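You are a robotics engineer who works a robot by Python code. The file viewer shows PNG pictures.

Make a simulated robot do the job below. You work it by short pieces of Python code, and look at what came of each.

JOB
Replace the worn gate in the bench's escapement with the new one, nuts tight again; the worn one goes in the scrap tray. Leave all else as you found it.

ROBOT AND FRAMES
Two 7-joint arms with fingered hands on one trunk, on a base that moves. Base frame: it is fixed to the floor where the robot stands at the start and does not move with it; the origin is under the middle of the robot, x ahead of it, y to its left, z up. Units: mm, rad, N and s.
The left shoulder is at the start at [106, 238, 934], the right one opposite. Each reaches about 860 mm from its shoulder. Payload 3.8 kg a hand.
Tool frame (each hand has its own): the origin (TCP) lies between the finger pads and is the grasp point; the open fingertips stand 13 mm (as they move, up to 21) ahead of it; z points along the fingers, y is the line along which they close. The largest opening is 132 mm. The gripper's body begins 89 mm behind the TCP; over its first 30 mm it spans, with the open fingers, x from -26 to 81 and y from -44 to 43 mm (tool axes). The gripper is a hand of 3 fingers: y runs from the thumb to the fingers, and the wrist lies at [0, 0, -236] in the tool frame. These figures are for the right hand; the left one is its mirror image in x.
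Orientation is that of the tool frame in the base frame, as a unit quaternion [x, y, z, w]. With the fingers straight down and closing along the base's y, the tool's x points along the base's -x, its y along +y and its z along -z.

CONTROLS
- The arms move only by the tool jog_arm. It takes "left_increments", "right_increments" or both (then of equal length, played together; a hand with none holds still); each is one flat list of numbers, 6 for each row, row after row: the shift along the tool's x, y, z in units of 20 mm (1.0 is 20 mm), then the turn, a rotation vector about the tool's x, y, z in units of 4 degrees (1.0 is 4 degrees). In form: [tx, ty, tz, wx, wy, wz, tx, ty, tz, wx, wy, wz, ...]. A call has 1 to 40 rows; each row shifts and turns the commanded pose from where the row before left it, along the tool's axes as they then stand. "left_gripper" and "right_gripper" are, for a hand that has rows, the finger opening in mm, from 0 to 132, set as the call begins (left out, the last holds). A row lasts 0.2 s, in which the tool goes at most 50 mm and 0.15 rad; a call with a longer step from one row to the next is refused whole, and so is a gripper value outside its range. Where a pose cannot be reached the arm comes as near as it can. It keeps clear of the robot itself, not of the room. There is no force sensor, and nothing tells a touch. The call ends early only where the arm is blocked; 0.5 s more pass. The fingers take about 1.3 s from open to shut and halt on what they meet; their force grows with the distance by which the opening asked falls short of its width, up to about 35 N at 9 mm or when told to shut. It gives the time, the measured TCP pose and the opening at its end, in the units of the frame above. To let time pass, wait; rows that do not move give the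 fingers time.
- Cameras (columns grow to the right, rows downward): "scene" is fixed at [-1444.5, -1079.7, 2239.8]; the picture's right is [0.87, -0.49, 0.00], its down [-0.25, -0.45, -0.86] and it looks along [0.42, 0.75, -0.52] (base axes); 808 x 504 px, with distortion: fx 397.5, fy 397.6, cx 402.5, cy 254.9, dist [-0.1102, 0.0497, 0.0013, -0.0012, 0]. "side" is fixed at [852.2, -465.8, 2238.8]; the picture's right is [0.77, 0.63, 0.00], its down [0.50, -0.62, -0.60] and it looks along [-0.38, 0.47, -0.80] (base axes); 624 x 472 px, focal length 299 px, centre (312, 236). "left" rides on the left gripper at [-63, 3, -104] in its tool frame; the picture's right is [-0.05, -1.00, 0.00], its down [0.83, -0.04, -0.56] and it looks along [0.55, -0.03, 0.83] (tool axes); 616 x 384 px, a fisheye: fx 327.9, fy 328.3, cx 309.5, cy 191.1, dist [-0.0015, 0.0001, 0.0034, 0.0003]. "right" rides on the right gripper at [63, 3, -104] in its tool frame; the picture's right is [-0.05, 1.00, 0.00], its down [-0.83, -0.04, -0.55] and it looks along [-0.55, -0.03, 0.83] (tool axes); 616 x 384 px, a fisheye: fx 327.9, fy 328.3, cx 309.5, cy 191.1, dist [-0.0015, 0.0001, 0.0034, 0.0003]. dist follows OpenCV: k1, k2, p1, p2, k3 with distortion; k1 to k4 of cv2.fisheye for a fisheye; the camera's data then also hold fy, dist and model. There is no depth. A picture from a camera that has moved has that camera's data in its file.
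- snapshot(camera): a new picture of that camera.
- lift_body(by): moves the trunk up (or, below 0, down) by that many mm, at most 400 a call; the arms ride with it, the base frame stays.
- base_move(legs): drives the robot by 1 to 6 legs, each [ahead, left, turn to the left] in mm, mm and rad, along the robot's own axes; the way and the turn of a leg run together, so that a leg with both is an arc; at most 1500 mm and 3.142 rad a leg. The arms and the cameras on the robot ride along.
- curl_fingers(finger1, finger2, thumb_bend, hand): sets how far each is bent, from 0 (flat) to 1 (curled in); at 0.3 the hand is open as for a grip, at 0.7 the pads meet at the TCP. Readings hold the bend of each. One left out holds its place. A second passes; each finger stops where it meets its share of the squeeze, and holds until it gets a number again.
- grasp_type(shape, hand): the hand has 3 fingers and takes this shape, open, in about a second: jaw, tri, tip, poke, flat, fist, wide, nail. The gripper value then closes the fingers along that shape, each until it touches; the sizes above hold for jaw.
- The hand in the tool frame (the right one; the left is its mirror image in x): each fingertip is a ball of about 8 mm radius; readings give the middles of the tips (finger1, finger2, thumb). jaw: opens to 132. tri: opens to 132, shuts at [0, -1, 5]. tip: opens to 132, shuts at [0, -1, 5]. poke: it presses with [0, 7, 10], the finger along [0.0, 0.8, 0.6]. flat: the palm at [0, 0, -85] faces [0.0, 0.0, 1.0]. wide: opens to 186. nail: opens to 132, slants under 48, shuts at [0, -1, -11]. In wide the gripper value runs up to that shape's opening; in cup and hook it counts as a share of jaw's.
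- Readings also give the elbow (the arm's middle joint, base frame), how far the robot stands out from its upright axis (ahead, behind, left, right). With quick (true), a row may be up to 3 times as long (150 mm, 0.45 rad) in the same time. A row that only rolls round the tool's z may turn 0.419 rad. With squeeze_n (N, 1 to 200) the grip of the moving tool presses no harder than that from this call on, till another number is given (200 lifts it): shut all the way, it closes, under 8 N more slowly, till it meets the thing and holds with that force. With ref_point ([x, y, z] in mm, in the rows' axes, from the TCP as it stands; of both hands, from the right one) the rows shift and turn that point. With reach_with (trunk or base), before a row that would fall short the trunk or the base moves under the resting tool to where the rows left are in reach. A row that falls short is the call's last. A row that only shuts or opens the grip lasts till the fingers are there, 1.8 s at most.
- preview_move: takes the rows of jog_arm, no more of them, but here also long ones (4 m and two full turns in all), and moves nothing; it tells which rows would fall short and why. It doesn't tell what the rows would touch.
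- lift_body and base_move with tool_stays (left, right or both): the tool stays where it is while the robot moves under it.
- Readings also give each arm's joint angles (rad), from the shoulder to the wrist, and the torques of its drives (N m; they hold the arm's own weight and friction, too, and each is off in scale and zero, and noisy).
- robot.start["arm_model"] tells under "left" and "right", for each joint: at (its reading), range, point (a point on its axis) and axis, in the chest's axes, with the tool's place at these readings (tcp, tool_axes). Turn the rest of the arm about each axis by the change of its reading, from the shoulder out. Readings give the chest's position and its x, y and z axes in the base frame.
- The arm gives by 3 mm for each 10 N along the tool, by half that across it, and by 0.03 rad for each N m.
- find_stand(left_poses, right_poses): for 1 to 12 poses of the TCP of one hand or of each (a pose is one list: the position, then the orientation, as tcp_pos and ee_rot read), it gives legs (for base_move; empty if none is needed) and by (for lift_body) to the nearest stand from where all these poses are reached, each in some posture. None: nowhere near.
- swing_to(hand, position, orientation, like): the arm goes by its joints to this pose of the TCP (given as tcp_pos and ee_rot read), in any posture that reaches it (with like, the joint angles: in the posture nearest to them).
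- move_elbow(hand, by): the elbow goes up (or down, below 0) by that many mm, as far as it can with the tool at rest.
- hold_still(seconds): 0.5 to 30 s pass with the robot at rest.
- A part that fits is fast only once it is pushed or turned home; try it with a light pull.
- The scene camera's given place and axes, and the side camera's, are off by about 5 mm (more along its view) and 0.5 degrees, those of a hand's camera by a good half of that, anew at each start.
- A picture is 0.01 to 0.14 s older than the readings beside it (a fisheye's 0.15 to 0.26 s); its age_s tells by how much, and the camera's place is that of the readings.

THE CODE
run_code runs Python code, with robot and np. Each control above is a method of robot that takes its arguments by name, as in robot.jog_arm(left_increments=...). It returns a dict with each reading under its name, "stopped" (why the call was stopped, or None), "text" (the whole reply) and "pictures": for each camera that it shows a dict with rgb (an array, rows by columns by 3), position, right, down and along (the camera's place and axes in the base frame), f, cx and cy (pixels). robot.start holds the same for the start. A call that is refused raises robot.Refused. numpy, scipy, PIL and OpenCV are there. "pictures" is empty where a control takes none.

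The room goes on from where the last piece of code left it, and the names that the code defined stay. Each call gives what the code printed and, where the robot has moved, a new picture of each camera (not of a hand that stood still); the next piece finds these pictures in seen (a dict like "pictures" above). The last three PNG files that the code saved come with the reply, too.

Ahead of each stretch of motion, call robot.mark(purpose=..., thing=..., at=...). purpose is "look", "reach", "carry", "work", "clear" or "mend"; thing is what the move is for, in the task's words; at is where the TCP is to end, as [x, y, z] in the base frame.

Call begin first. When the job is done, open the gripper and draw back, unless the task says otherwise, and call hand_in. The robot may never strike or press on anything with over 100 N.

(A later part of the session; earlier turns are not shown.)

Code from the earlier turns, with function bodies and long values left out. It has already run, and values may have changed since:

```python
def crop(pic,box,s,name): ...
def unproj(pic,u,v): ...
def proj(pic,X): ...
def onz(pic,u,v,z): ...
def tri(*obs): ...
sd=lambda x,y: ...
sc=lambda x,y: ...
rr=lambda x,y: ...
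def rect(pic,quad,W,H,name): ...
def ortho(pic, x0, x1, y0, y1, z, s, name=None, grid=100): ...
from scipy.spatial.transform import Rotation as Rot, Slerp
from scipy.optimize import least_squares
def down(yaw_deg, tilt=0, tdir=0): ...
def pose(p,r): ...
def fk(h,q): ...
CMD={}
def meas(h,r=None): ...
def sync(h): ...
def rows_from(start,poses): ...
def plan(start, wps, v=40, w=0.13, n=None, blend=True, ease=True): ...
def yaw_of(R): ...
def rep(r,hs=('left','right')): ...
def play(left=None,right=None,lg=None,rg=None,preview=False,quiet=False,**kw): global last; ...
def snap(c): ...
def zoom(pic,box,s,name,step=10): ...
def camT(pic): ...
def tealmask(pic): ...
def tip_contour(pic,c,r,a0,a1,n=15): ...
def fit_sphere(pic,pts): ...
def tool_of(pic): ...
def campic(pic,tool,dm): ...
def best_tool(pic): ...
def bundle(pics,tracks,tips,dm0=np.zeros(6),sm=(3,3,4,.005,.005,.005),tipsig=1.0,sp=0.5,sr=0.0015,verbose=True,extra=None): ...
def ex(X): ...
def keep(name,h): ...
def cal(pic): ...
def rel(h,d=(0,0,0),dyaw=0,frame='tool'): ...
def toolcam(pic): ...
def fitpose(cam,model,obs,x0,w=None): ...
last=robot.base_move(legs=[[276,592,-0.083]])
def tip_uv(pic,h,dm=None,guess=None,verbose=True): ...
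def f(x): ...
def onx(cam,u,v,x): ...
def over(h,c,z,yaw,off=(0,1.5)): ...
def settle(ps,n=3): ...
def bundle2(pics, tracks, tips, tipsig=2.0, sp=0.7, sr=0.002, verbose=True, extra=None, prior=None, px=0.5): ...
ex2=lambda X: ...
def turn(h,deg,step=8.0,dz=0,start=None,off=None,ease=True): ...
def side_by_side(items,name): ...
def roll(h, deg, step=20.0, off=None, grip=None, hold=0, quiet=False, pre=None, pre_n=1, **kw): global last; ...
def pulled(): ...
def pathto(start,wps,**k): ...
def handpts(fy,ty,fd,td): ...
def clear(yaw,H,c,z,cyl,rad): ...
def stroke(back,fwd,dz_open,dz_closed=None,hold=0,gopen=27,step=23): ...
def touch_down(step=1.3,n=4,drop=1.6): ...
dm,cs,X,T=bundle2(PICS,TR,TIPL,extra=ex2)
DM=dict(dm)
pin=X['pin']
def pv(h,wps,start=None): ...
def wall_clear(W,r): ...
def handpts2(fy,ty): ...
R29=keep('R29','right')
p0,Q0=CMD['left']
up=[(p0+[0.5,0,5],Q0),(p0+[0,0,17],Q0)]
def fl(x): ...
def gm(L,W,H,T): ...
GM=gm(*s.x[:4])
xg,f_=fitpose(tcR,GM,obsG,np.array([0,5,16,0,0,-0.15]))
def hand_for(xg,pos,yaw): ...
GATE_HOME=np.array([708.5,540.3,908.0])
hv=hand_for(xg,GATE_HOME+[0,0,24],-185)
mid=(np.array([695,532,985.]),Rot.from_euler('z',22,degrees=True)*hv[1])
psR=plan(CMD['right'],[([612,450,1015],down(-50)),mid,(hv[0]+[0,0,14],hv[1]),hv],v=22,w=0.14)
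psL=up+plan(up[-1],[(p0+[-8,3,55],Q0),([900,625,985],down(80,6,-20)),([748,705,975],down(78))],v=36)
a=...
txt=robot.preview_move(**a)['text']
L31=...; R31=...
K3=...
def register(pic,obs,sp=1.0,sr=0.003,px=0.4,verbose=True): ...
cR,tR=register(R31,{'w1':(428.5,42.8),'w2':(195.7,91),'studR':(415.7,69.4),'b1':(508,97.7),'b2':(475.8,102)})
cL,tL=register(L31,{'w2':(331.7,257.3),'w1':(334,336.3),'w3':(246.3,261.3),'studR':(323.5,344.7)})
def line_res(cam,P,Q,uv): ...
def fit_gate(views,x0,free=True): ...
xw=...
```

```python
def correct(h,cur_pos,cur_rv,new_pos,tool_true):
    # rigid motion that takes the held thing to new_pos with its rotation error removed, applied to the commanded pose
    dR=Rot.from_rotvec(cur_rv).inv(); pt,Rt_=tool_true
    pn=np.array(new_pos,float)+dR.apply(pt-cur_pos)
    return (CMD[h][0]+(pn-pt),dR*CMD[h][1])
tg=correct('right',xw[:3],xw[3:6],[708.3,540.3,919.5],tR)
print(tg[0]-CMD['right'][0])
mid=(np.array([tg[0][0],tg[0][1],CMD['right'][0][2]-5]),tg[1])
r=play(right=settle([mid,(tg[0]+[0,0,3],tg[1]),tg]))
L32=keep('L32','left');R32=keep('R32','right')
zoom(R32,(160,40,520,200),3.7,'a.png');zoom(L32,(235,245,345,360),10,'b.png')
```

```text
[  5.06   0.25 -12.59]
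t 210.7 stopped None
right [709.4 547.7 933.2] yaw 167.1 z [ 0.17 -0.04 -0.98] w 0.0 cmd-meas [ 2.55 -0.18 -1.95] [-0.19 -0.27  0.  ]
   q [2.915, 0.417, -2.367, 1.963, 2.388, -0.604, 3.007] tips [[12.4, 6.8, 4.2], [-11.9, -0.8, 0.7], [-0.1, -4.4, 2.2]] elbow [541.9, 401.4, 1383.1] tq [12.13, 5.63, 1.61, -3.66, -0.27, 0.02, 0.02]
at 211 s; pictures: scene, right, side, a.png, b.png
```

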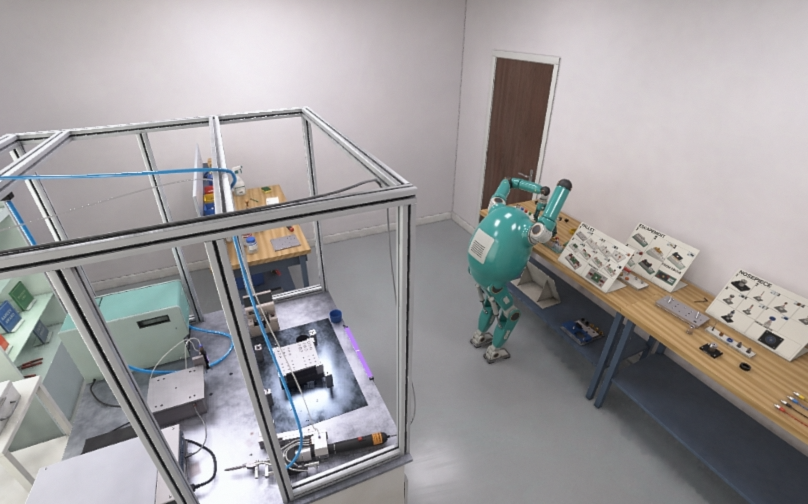

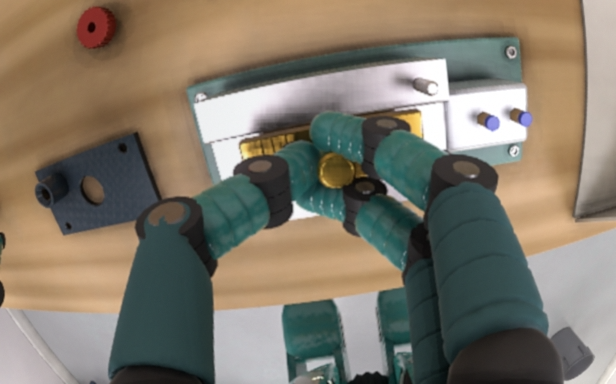

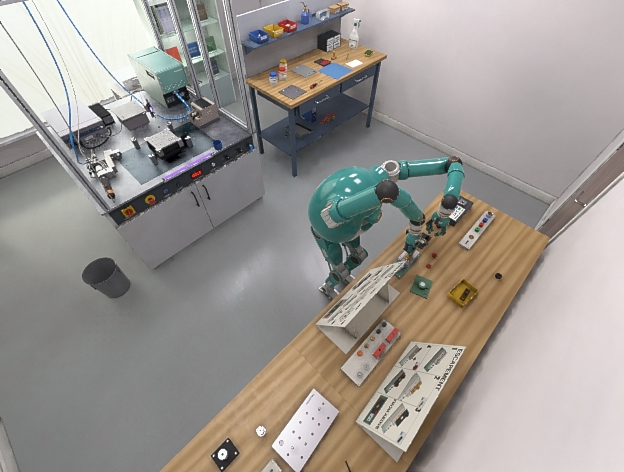

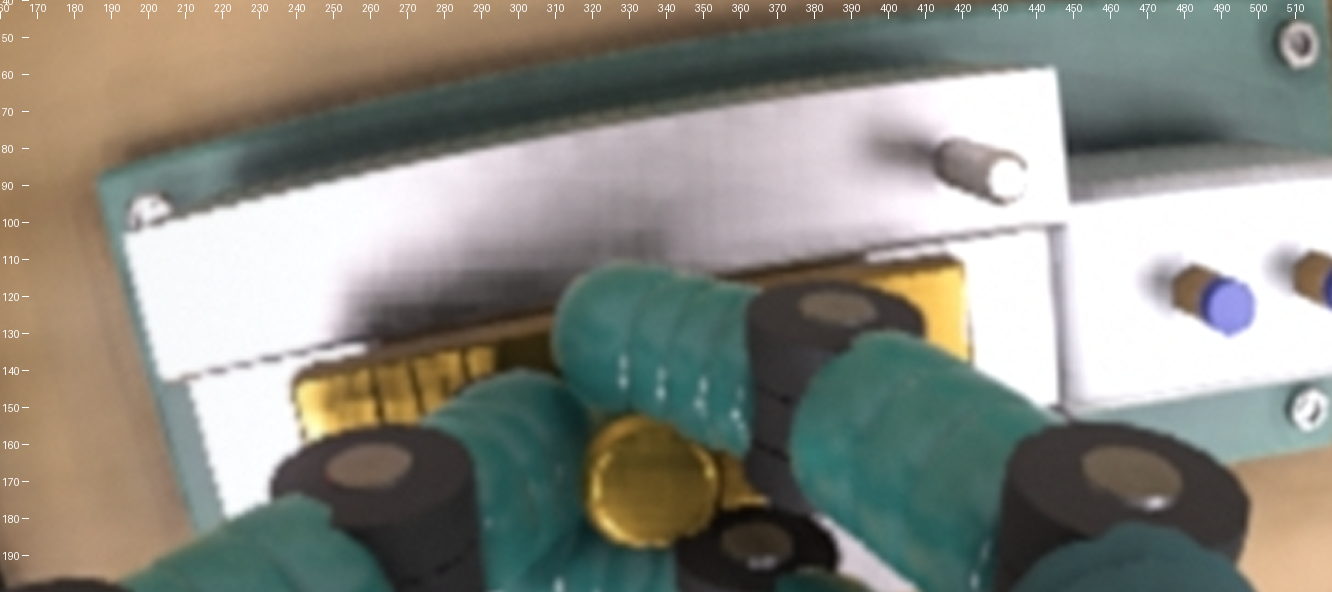

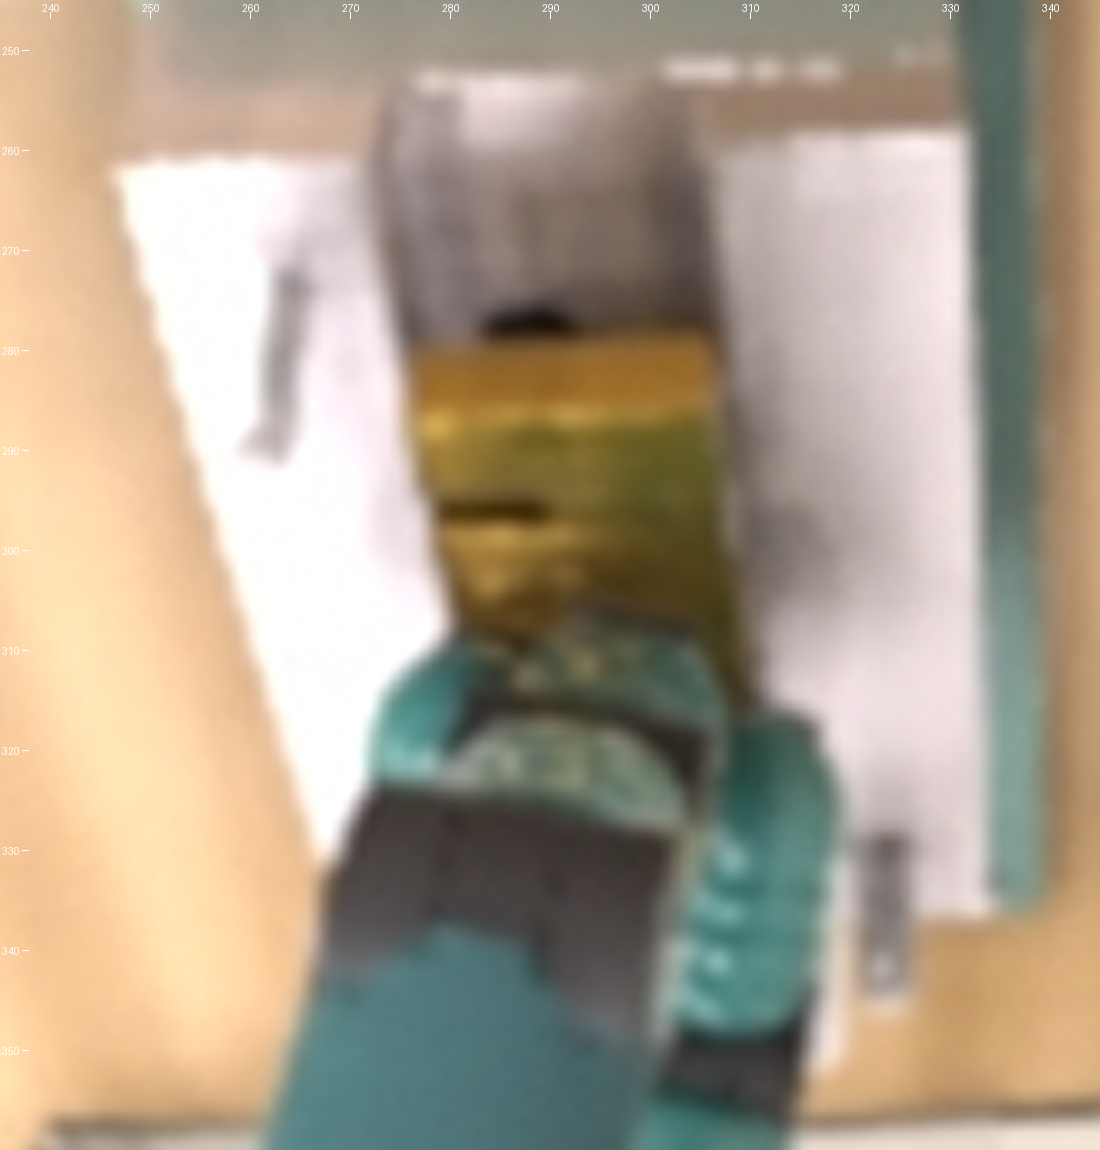

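```python
cR,tR=register(R32,{'w1':(445,58),'w2':(193.2,102.7),'studR':(431.8,88),'b2':(492.5,123.2)},sp=2)
xw=fit_gate([(cR,{'A':(238.3,143),'Ab':(240.8,138.8),'D':(420.3,111.5),'Db':(416,108.2),'peg':(336.3,170.3)},[('B','C',(360,177.3))]),
 (cL,{'A':(307.2,286),'Ab':(306.7,278.2),'B':(276.3,287.7),'Bb':(276.5,279.8)},[('A','D',(310,315.5)),('B','C',(280.3,307))])],np.array([708.5,540,920,0,0,0,19.5,6.5]))
Rw=Rot.from_rotvec(xw[3:6])*down(-185); print('hole',xw[:3]+Rw.apply([0,26.1,0]),'pin',pin)
# channel edges seen by the left camera, on the wall tops
e1=onz(cL,272,261,908.6);e2=onz(cL,306.3,258.7,908.6);e3=onz(cL,307.3,275,908.6);e4=onz(cL,274.5,275,908.6)
ac=np.array([np.cos(np.radians(-5)),np.sin(np.radians(-5)),0]);print([round(float((e-GATE_HOME)@ac),2) for e in(e1,e2,e3,e4)])
print([round(float((onz(cR,u,v,908.6)-GATE_HOME)@ac),2) for u,v in((205,142.7),(240,135.8),(405,106.7),(440,100.8))])
print([round(float((xw[:3]+Rw.apply(GM[k])-GATE_HOME)@ac),2) for k in 'ABCD'])
```

```text
reg [-2.91  0.31 -1.24] [ 0.08 -0.04  0.1 ] [ 0.4  0.2 -0.1  0.2 -0.  -0.1 -0.4 -0.3]
gate [708.56 539.95 919.21] rot [ 0.02  0.3  -0.34] H,T [20.07  7.23] sd [0.09 0.07 0.24] [0.25 0.54 0.13]
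[-1.3 -0.9 -0.1 -1.   0.7 -0.2 -0.1  0.2  0.5 -0.2  0.3 -0.7 -0.2 -0.2  0.5 -1.5 -0.7 -1.1  0.1 -0.1 -1.   0.3  0.4]
hole [706.13 513.96 919.21] pin [705.79 514.34 906.86]
[-12.02, 13.63, 12.96, -12.42]
[12.95, 12.57, 12.55, 13.12]
[12.34, -11.71, -12.16, 11.88]
at 211 s; pictures: none, as the robot has not moved
```

```python
robot.mark(purpose="carry",thing="new gate",at=[712,547.8,918.5])
tg=correct('right',xw[:3],xw[3:6]*[0,0,1],[708.5,540.3,919.2],tR)
ps=[(tg[0]+[0,0,-z],tg[1]) for z in (1.5,4,6.5,8.5)]
r=play(right=ps)
dz=CMD['right'][0][2]-r['right_tcp_pos'][2]
if dz>-3.5:
    r=play(right=settle([(tg[0]+[0,0,-z],tg[1]) for z in (10.5,12.3)],2))
L33=keep('L33','left');R33=keep('R33','right')
zoom(R33,(160,40,520,200),3.7,'a.png');zoom(L33,(235,245,345,360),10,'b.png')
```

```text
t 211.9 stopped None
right [708.8 547.4 924.1] yaw 167.5 z [ 0.17 -0.04 -0.98] w 0.0 cmd-meas [ 3.04  0.46 -1.36] [-0.25 -0.15 -0.12]
   q [2.904, 0.403, -2.374, 1.969, 2.374, -0.579, 3.014] tips [[11.9, 6.0, 3.0], [-12.6, -2.5, 1.1], [-0.1, -4.4, 2.2]] elbow [546.5, 402.5, 1381.8] tq [11.43, 5.56, 0.92, -3.09, -0.34, -0.09, 0.13]
t 212.8 stopped None
right [710.1 547.9 920.6] yaw 167.7 z [ 0.17 -0.04 -0.98] w 0.1 cmd-meas [ 1.74 -0.04 -1.66] [-0.24 -0.15 -0.23]
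   q [2.899, 0.398, -2.377, 1.969, 2.37, -0.571, 3.019] tips [[11.9, 6.8, 3.3], [-12.4, -1.8, 1.2], [-0.1, -4.4, 2.2]] elbow [548.0, 405.4, 1379.7] tq [10.55, 5.1, 1.44, -3.0, -0.08, -0.07, 0.01]
at 213 s; pictures: scene, right, side, a.png, b.png
```

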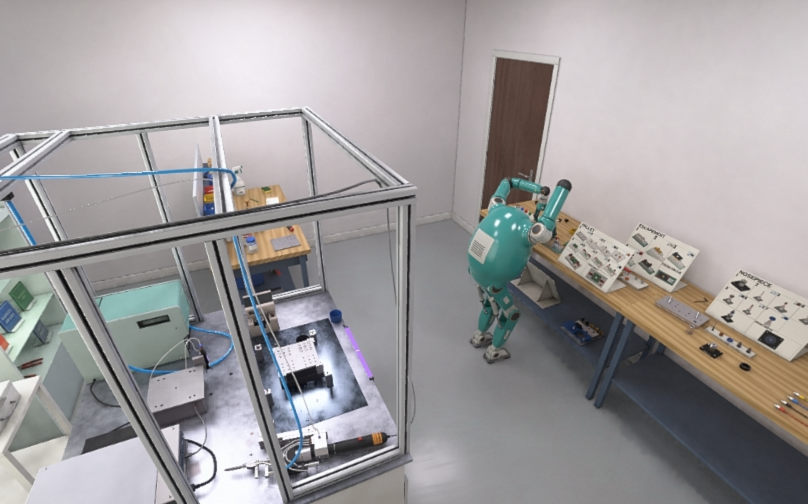

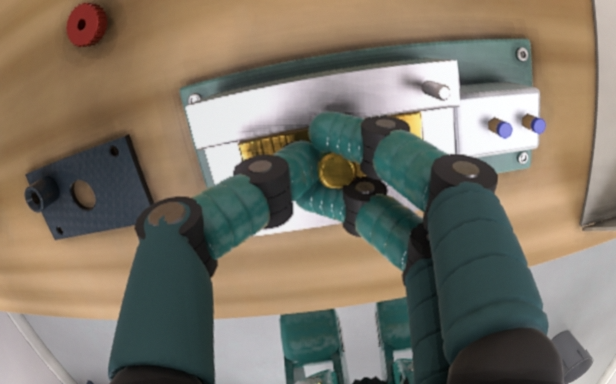

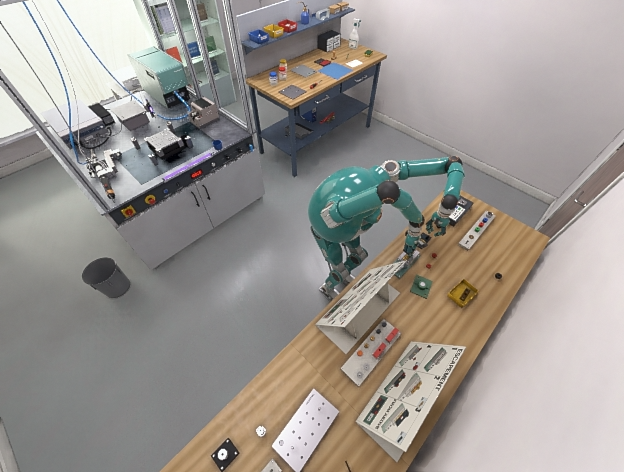

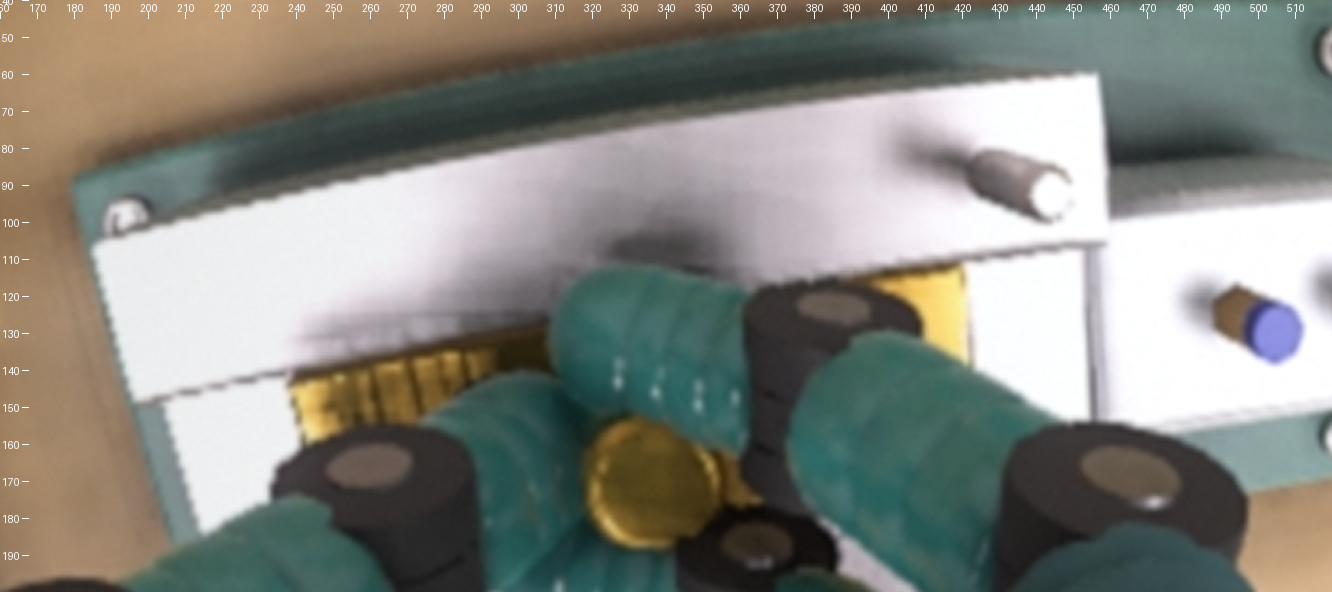

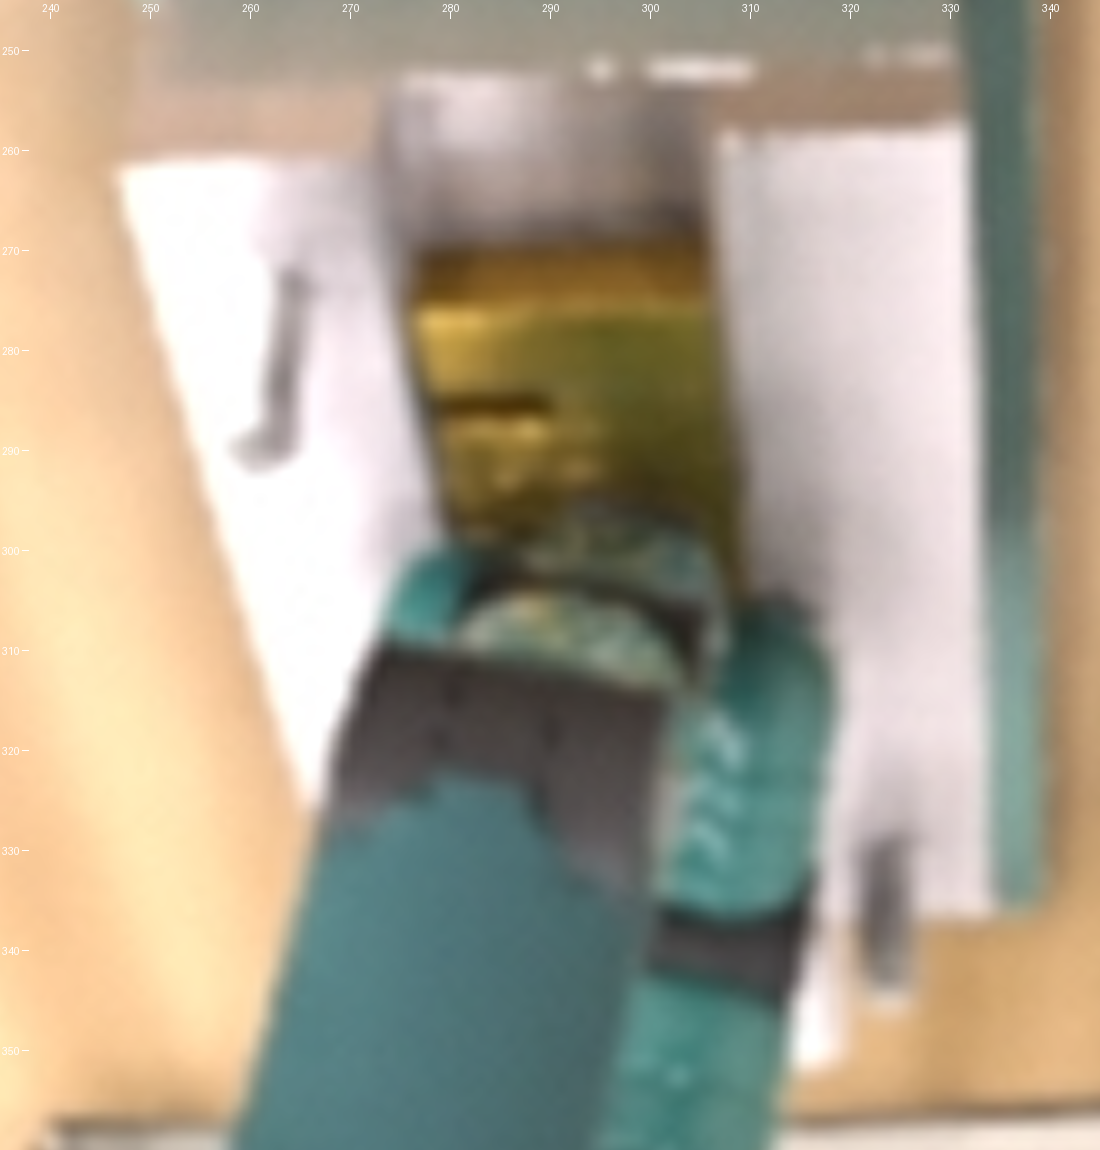

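```python
robot.mark(purpose="clear",thing="new gate",at=[585,395,1025])
r=play(right=settle([CMD['right']],2),rg=28)
L34=keep('L34','left');R34=keep('R34','right')
zoom(R34,(160,40,520,240),3.7,'a.png');zoom(L34,(235,245,345,360),10,'b.png')
```

```text
t 214.7 stopped None
right [712.5 560.6 923.4] yaw 167.8 z [ 0.18 -0.01 -0.98] w 27.7 cmd-meas [ -0.66 -12.74  -4.46] [-1.44  0.21 -0.58]
   q [2.897, 0.394, -2.361, 1.953, 2.377, -0.562, 3.019] tips [[11.2, 23.5, 4.6], [-12.5, 14.2, 3.3], [0.2, -24.1, 4.6]] elbow [550.6, 408.0, 1378.0] tq [8.0, 6.19, -8.33, 2.51, -1.0, -5.93, 0.0]
at 215 s; pictures: scene, right, side, a.png, b.png
```

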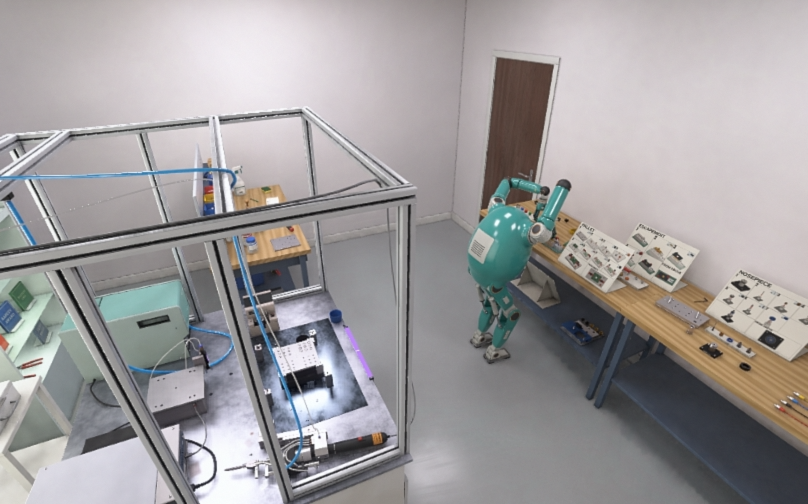

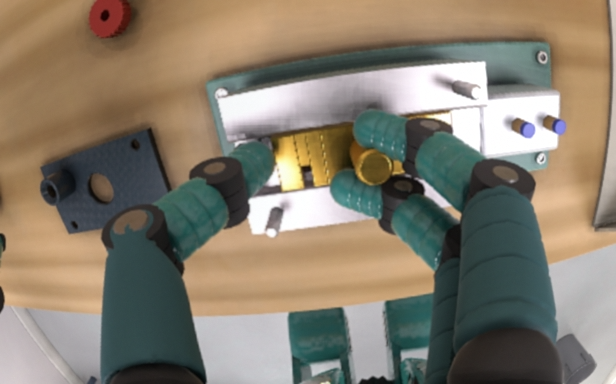

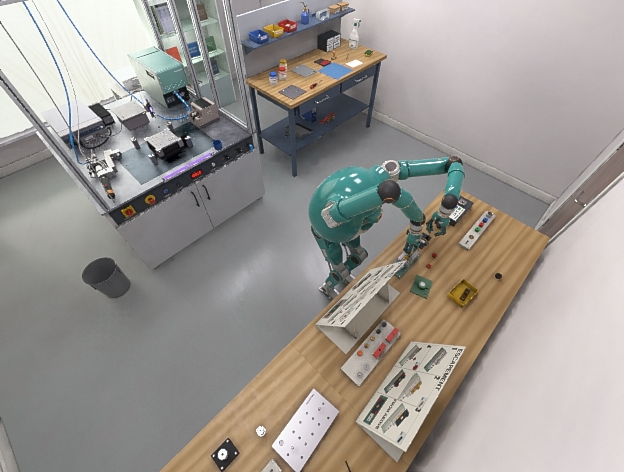

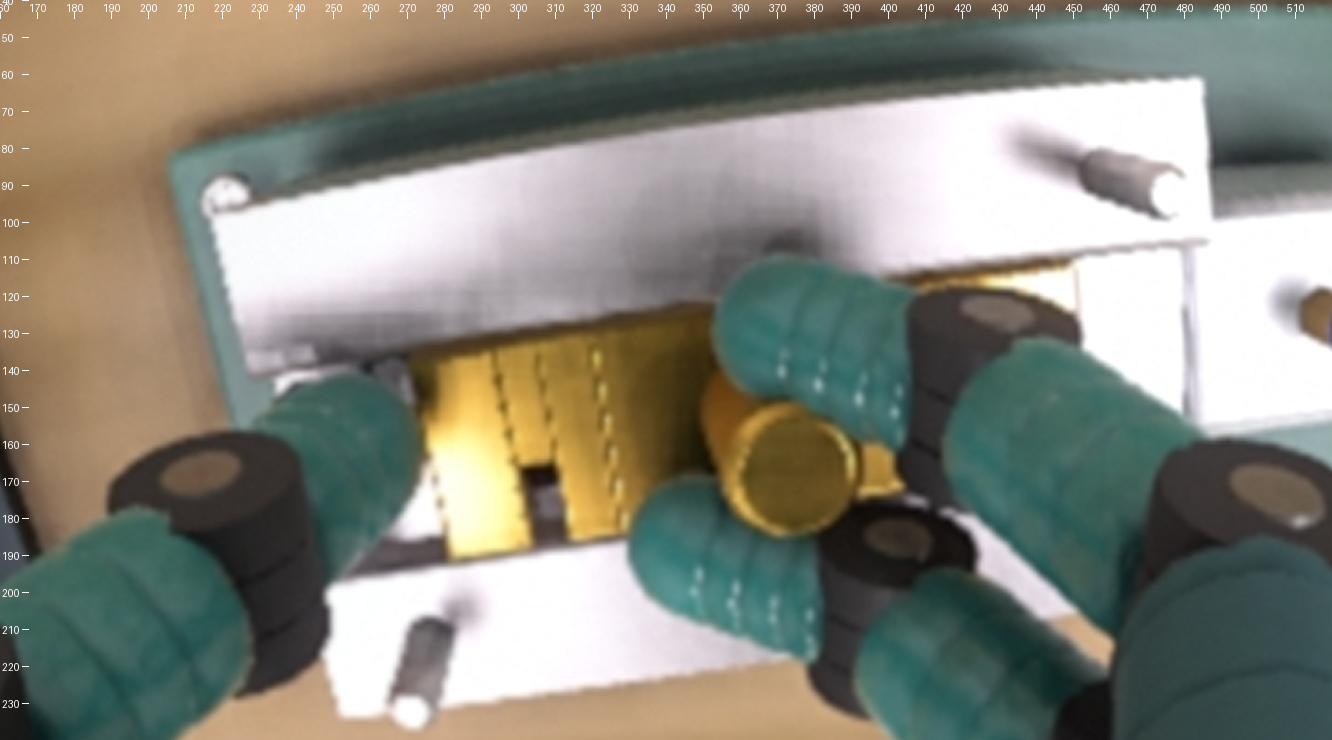

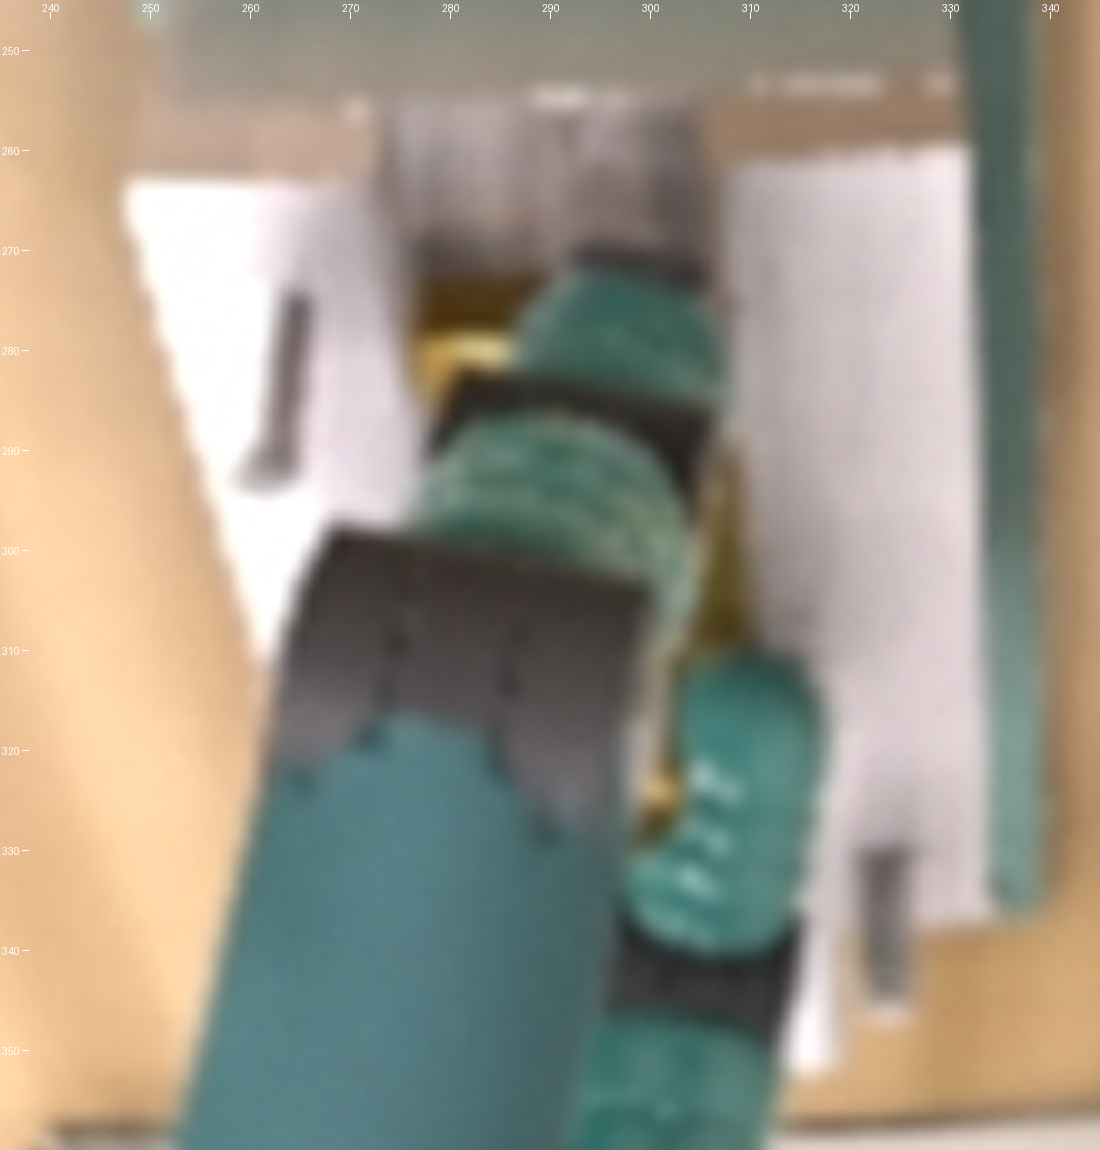

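```python
robot.mark(purpose="mend",thing="new gate",at=[712,559,920])
print(last['right_bend'])
ps=[rel('right',(0.3*k,3.8*k,0.4*k),frame='base') for k in (1,2,3)]
r=play(right=settle(ps,2))
print(last['right_bend'])
L35=keep('L35','left');R35=keep('R35','right')
zoom(R35,(160,40,520,240),3.7,'a.png')
```

```text
[0.61, 0.67, 0.62]
t 216.2 stopped None
right [710.9 566.6 925.5] yaw 167.4 z [ 0.17 -0.03 -0.98] w 30.9 cmd-meas [ 1.84 -7.34 -5.36] [-0.84 -0.2  -0.06]
   q [2.892, 0.382, -2.342, 1.927, 2.391, -0.597, 3.023] tips [[11.6, 26.9, 5.3], [-12.4, 24.5, 6.2], [0.2, -24.1, 4.6]] elbow [546.5, 411.8, 1377.1] tq [7.7, 5.63, -4.17, 0.89, -0.84, -3.03, -0.09]
[0.58, 0.6, 0.62]
at 216 s; pictures: scene, right, side, a.png
```

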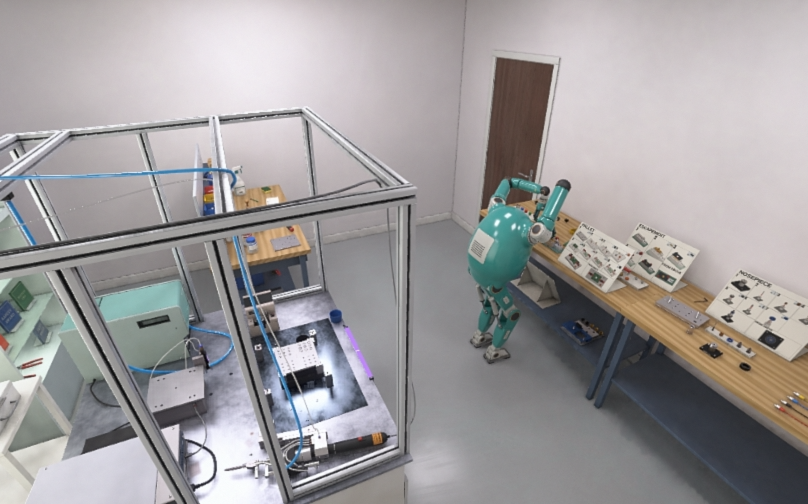

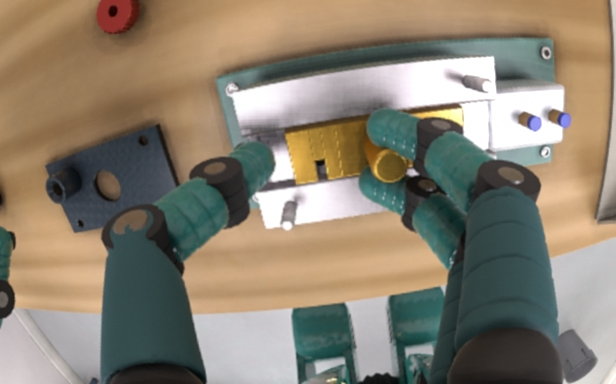

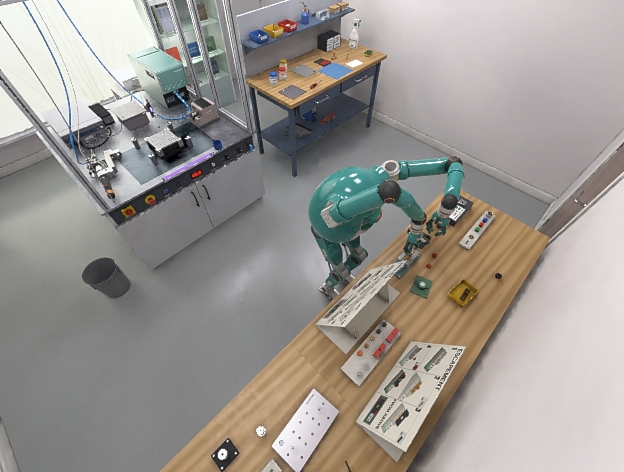

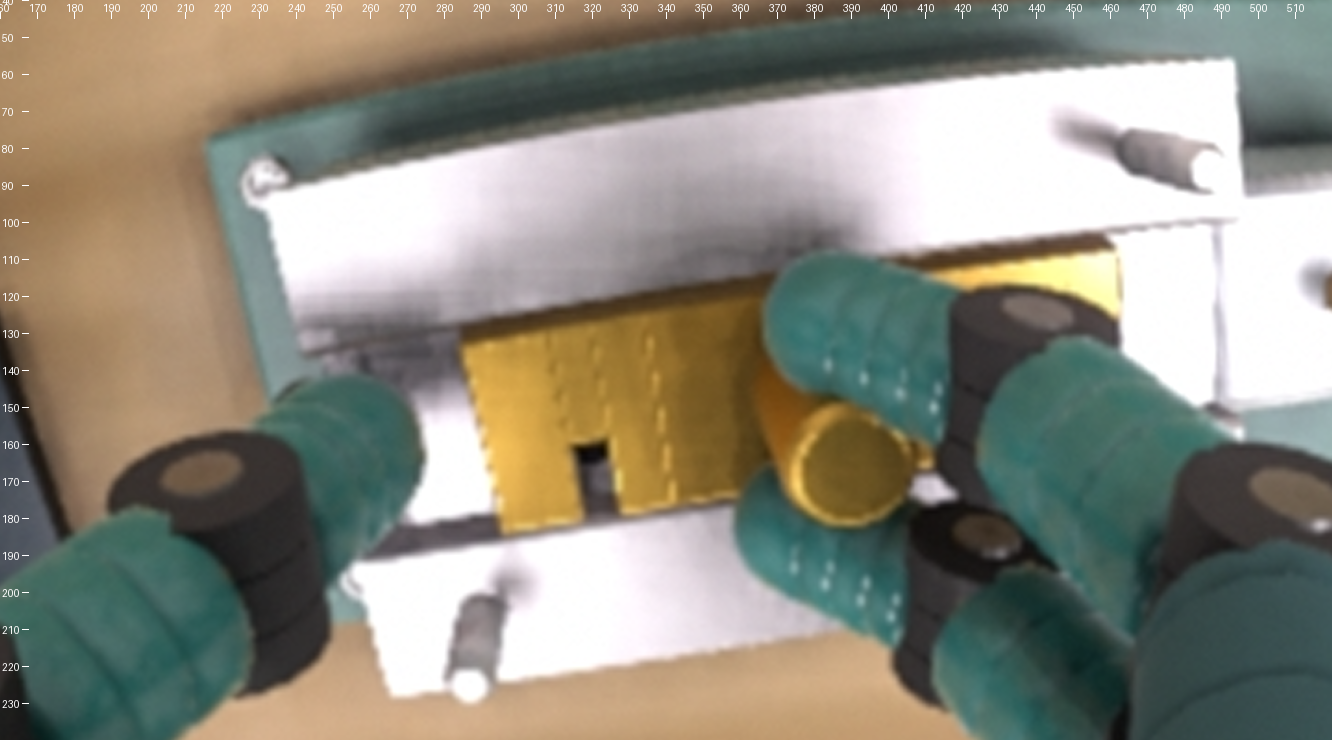

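```python
zoom(L35,(235,245,345,360),9,'a.png')
zoom(R35,(270,90,480,200),6,'b.png')
cR,tR=register(R35,{'w1':(493.7,55.7),'w2':(231,92),'studR':(487,86),'w3':(265.7,228)},sp=3,sr=0.01)
xw=fit_gate([(cR,{'A':(284.7,133.5),'B':(295.3,184.3),'D':(462.3,107),'peg':(390.3,165.5)},[])],np.array([708.5,540,910,0,0,0,20,7]))
print(tR[1].inv().apply(xw[:3]-tR[0]))
for t in last['right_fingertips']: print(tR[0]+tR[1].apply(t))
```

```text
reg [-2.75  5.06  0.24] [-0.14  0.13  0.24] [ 0.1  0.5 -0.3  0.2 -0.  -0.4  0.1 -0.2]
gate [707.48 540.32 907.94] rot [ 0.13 -7.   -0.17] H,T [19.39  6.5 ] sd [0.15 0.09 0.36] [0.48 1.18 0.21]
[-0.5 -0.1  0.4 -0.  -0.1  0.2  0.1 -0.  -0.1  0. ]
[ 1.41 27.28 15.54]
[715.59 538.92 919.81]
[693.18 546.28 914.7 ]
[715.39 591.17 918.54]
at 216 s; pictures: a.png, b.png
```

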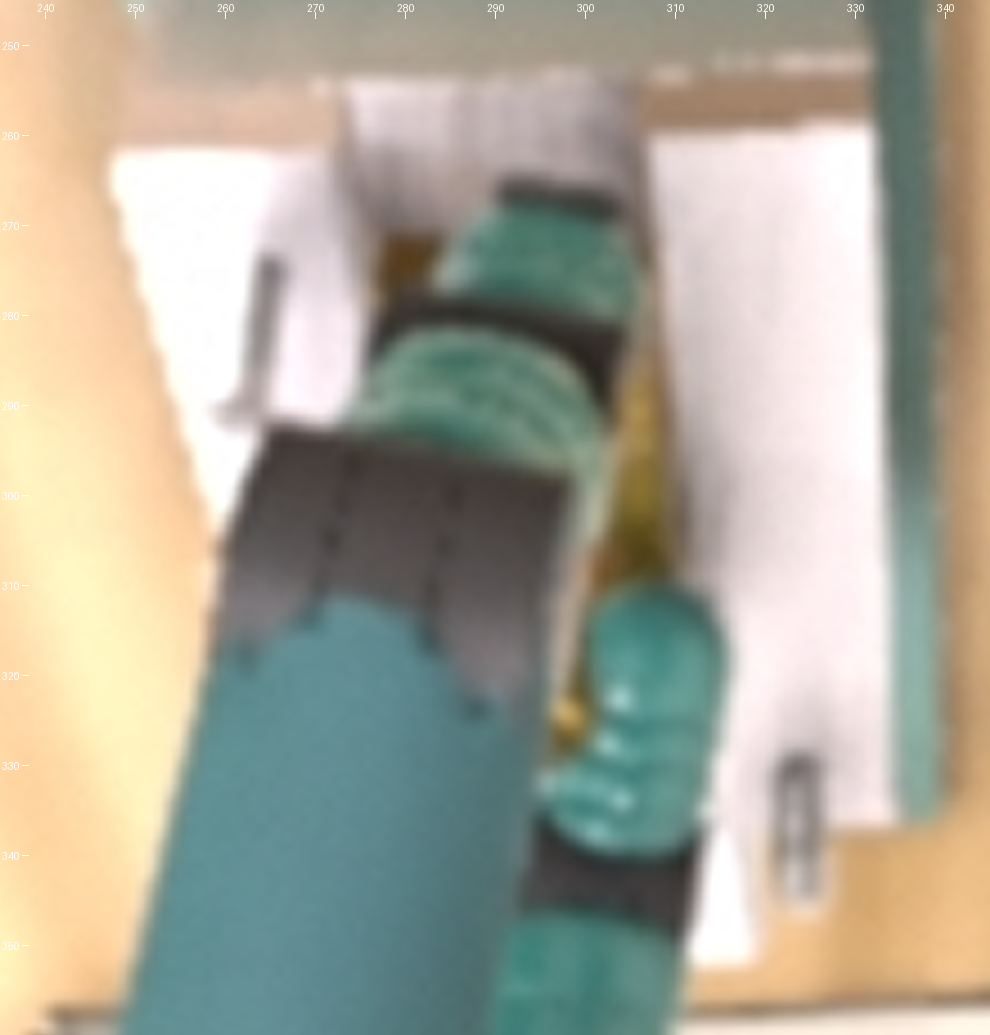

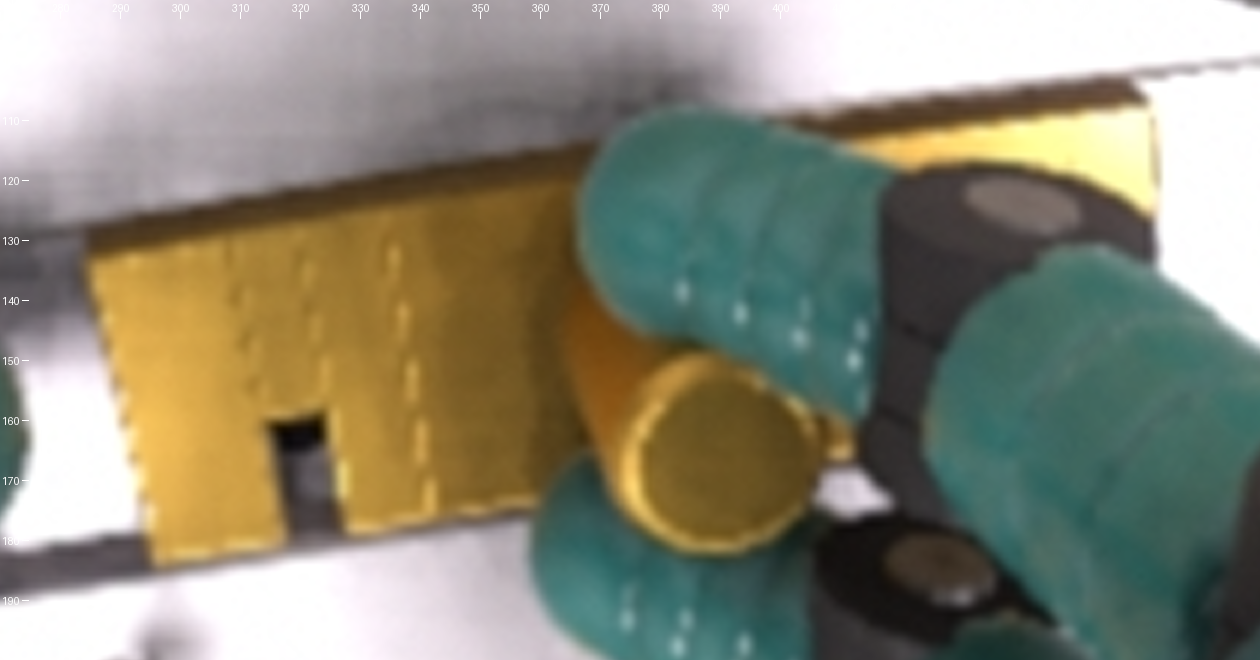

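```python
last=robot.curl_fingers(finger1=0.49,hand='right'); rep(last,['right']); print(last['right_bend'])
L36=keep('L36','left');R36=keep('R36','right')
zoom(R36,(200,40,560,240),3.7,'a.png')
```

```text
t 217.3 stopped None
right [711.4 567.6 924.6] yaw 167.7 z [ 0.17 -0.03 -0.98] w 40.4 cmd-meas [ 1.34 -8.34 -4.46] [-0.8  -0.09 -0.4 ]
   q [2.892, 0.382, -2.34, 1.925, 2.389, -0.599, 3.019] tips [[12.3, 30.0, 7.1], [-11.8, 26.8, 5.1], [0.2, -24.1, 4.6]] elbow [546.5, 411.8, 1377.1] tq [8.08, 4.49, -5.27, 1.28, -0.83, -3.27, 0.05]
[0.56, 0.59, 0.62]
at 217 s; pictures: scene, right, side, a.png
```

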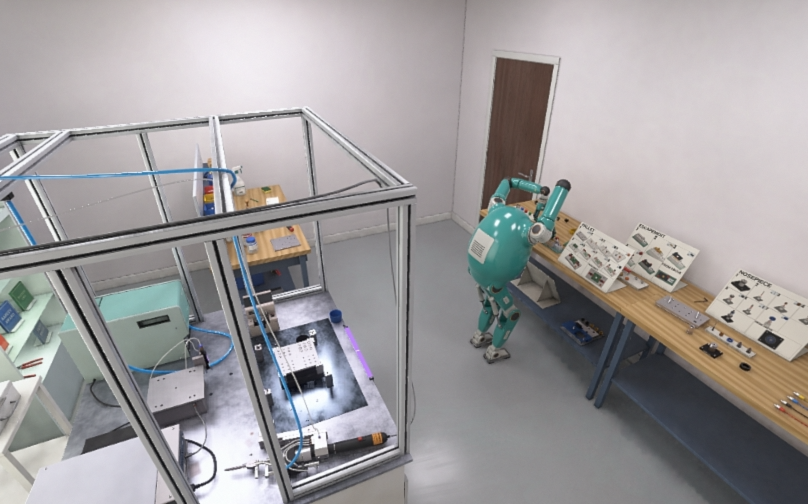

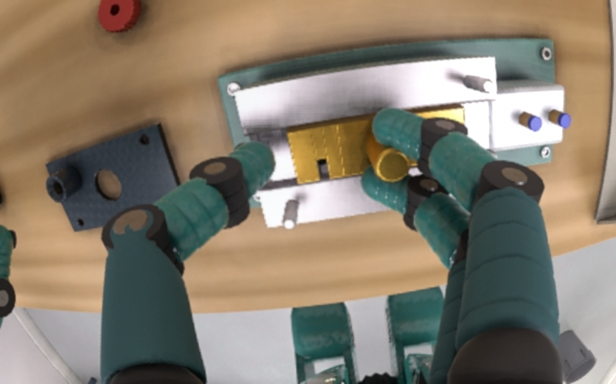

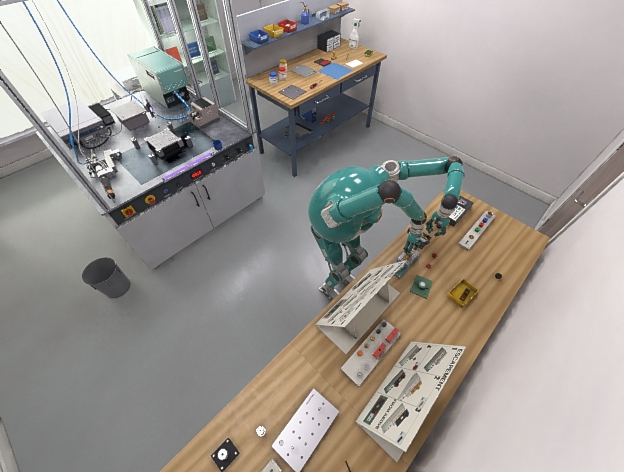

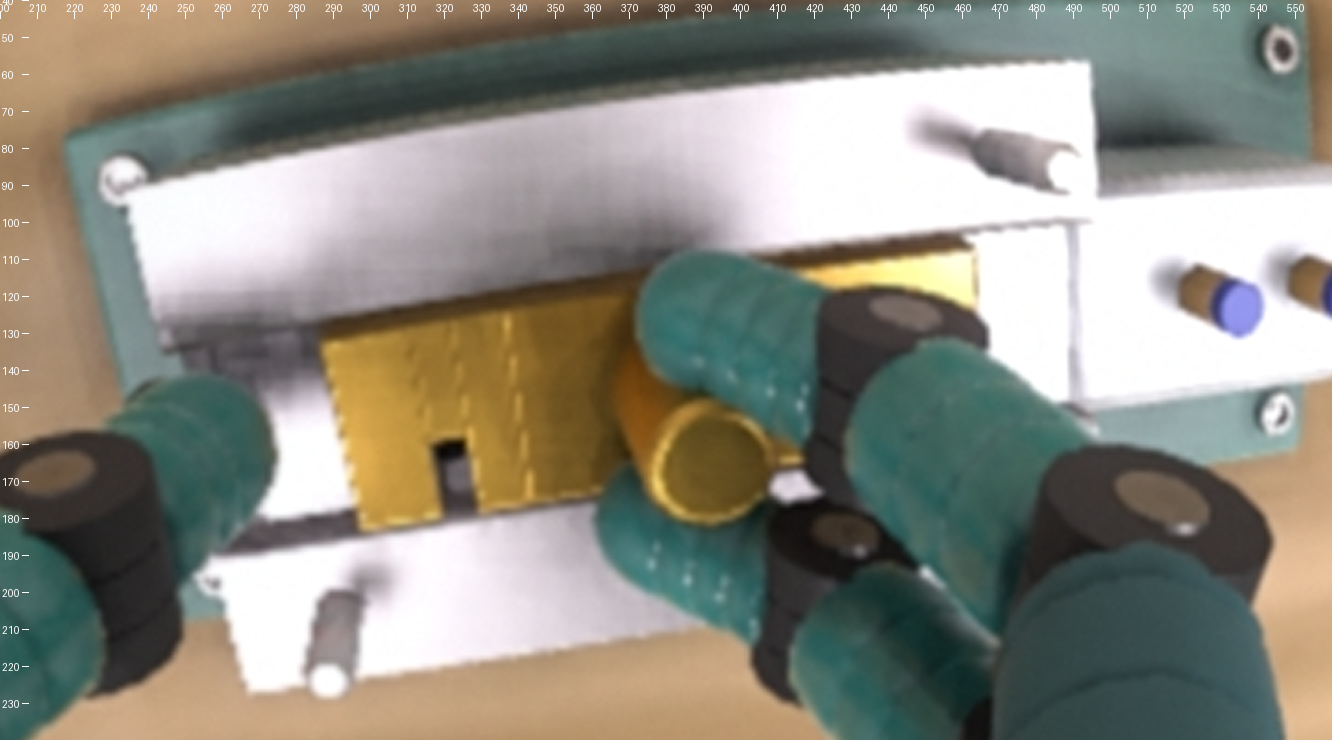

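```python
r=play(right=[CMD['right']]*4,rg=54,squeeze_n=200); print(last['right_bend'])
L37=keep('L37','left');R37=keep('R37','right')
zoom(R37,(200,40,560,240),3.7,'a.png')
```

```text
t 219.6 stopped None
right [710.3 558.8 923.7] yaw 167.4 z [ 0.17 -0.04 -0.98] w 73.4 cmd-meas [ 2.44  0.46 -3.56] [-0.05 -0.29  0.02]
   q [2.892, 0.38, -2.351, 1.934, 2.386, -0.602, 3.021] tips [[11.9, 55.1, 5.4], [-12.0, 59.0, 4.6], [0.1, -35.6, 5.4]] elbow [546.5, 411.8, 1377.1] tq [10.12, 4.72, 1.3, -2.6, -0.22, 0.13, 0.11]
[0.41, 0.39, 0.54]
at 220 s; pictures: scene, right, left, side, a.png
```

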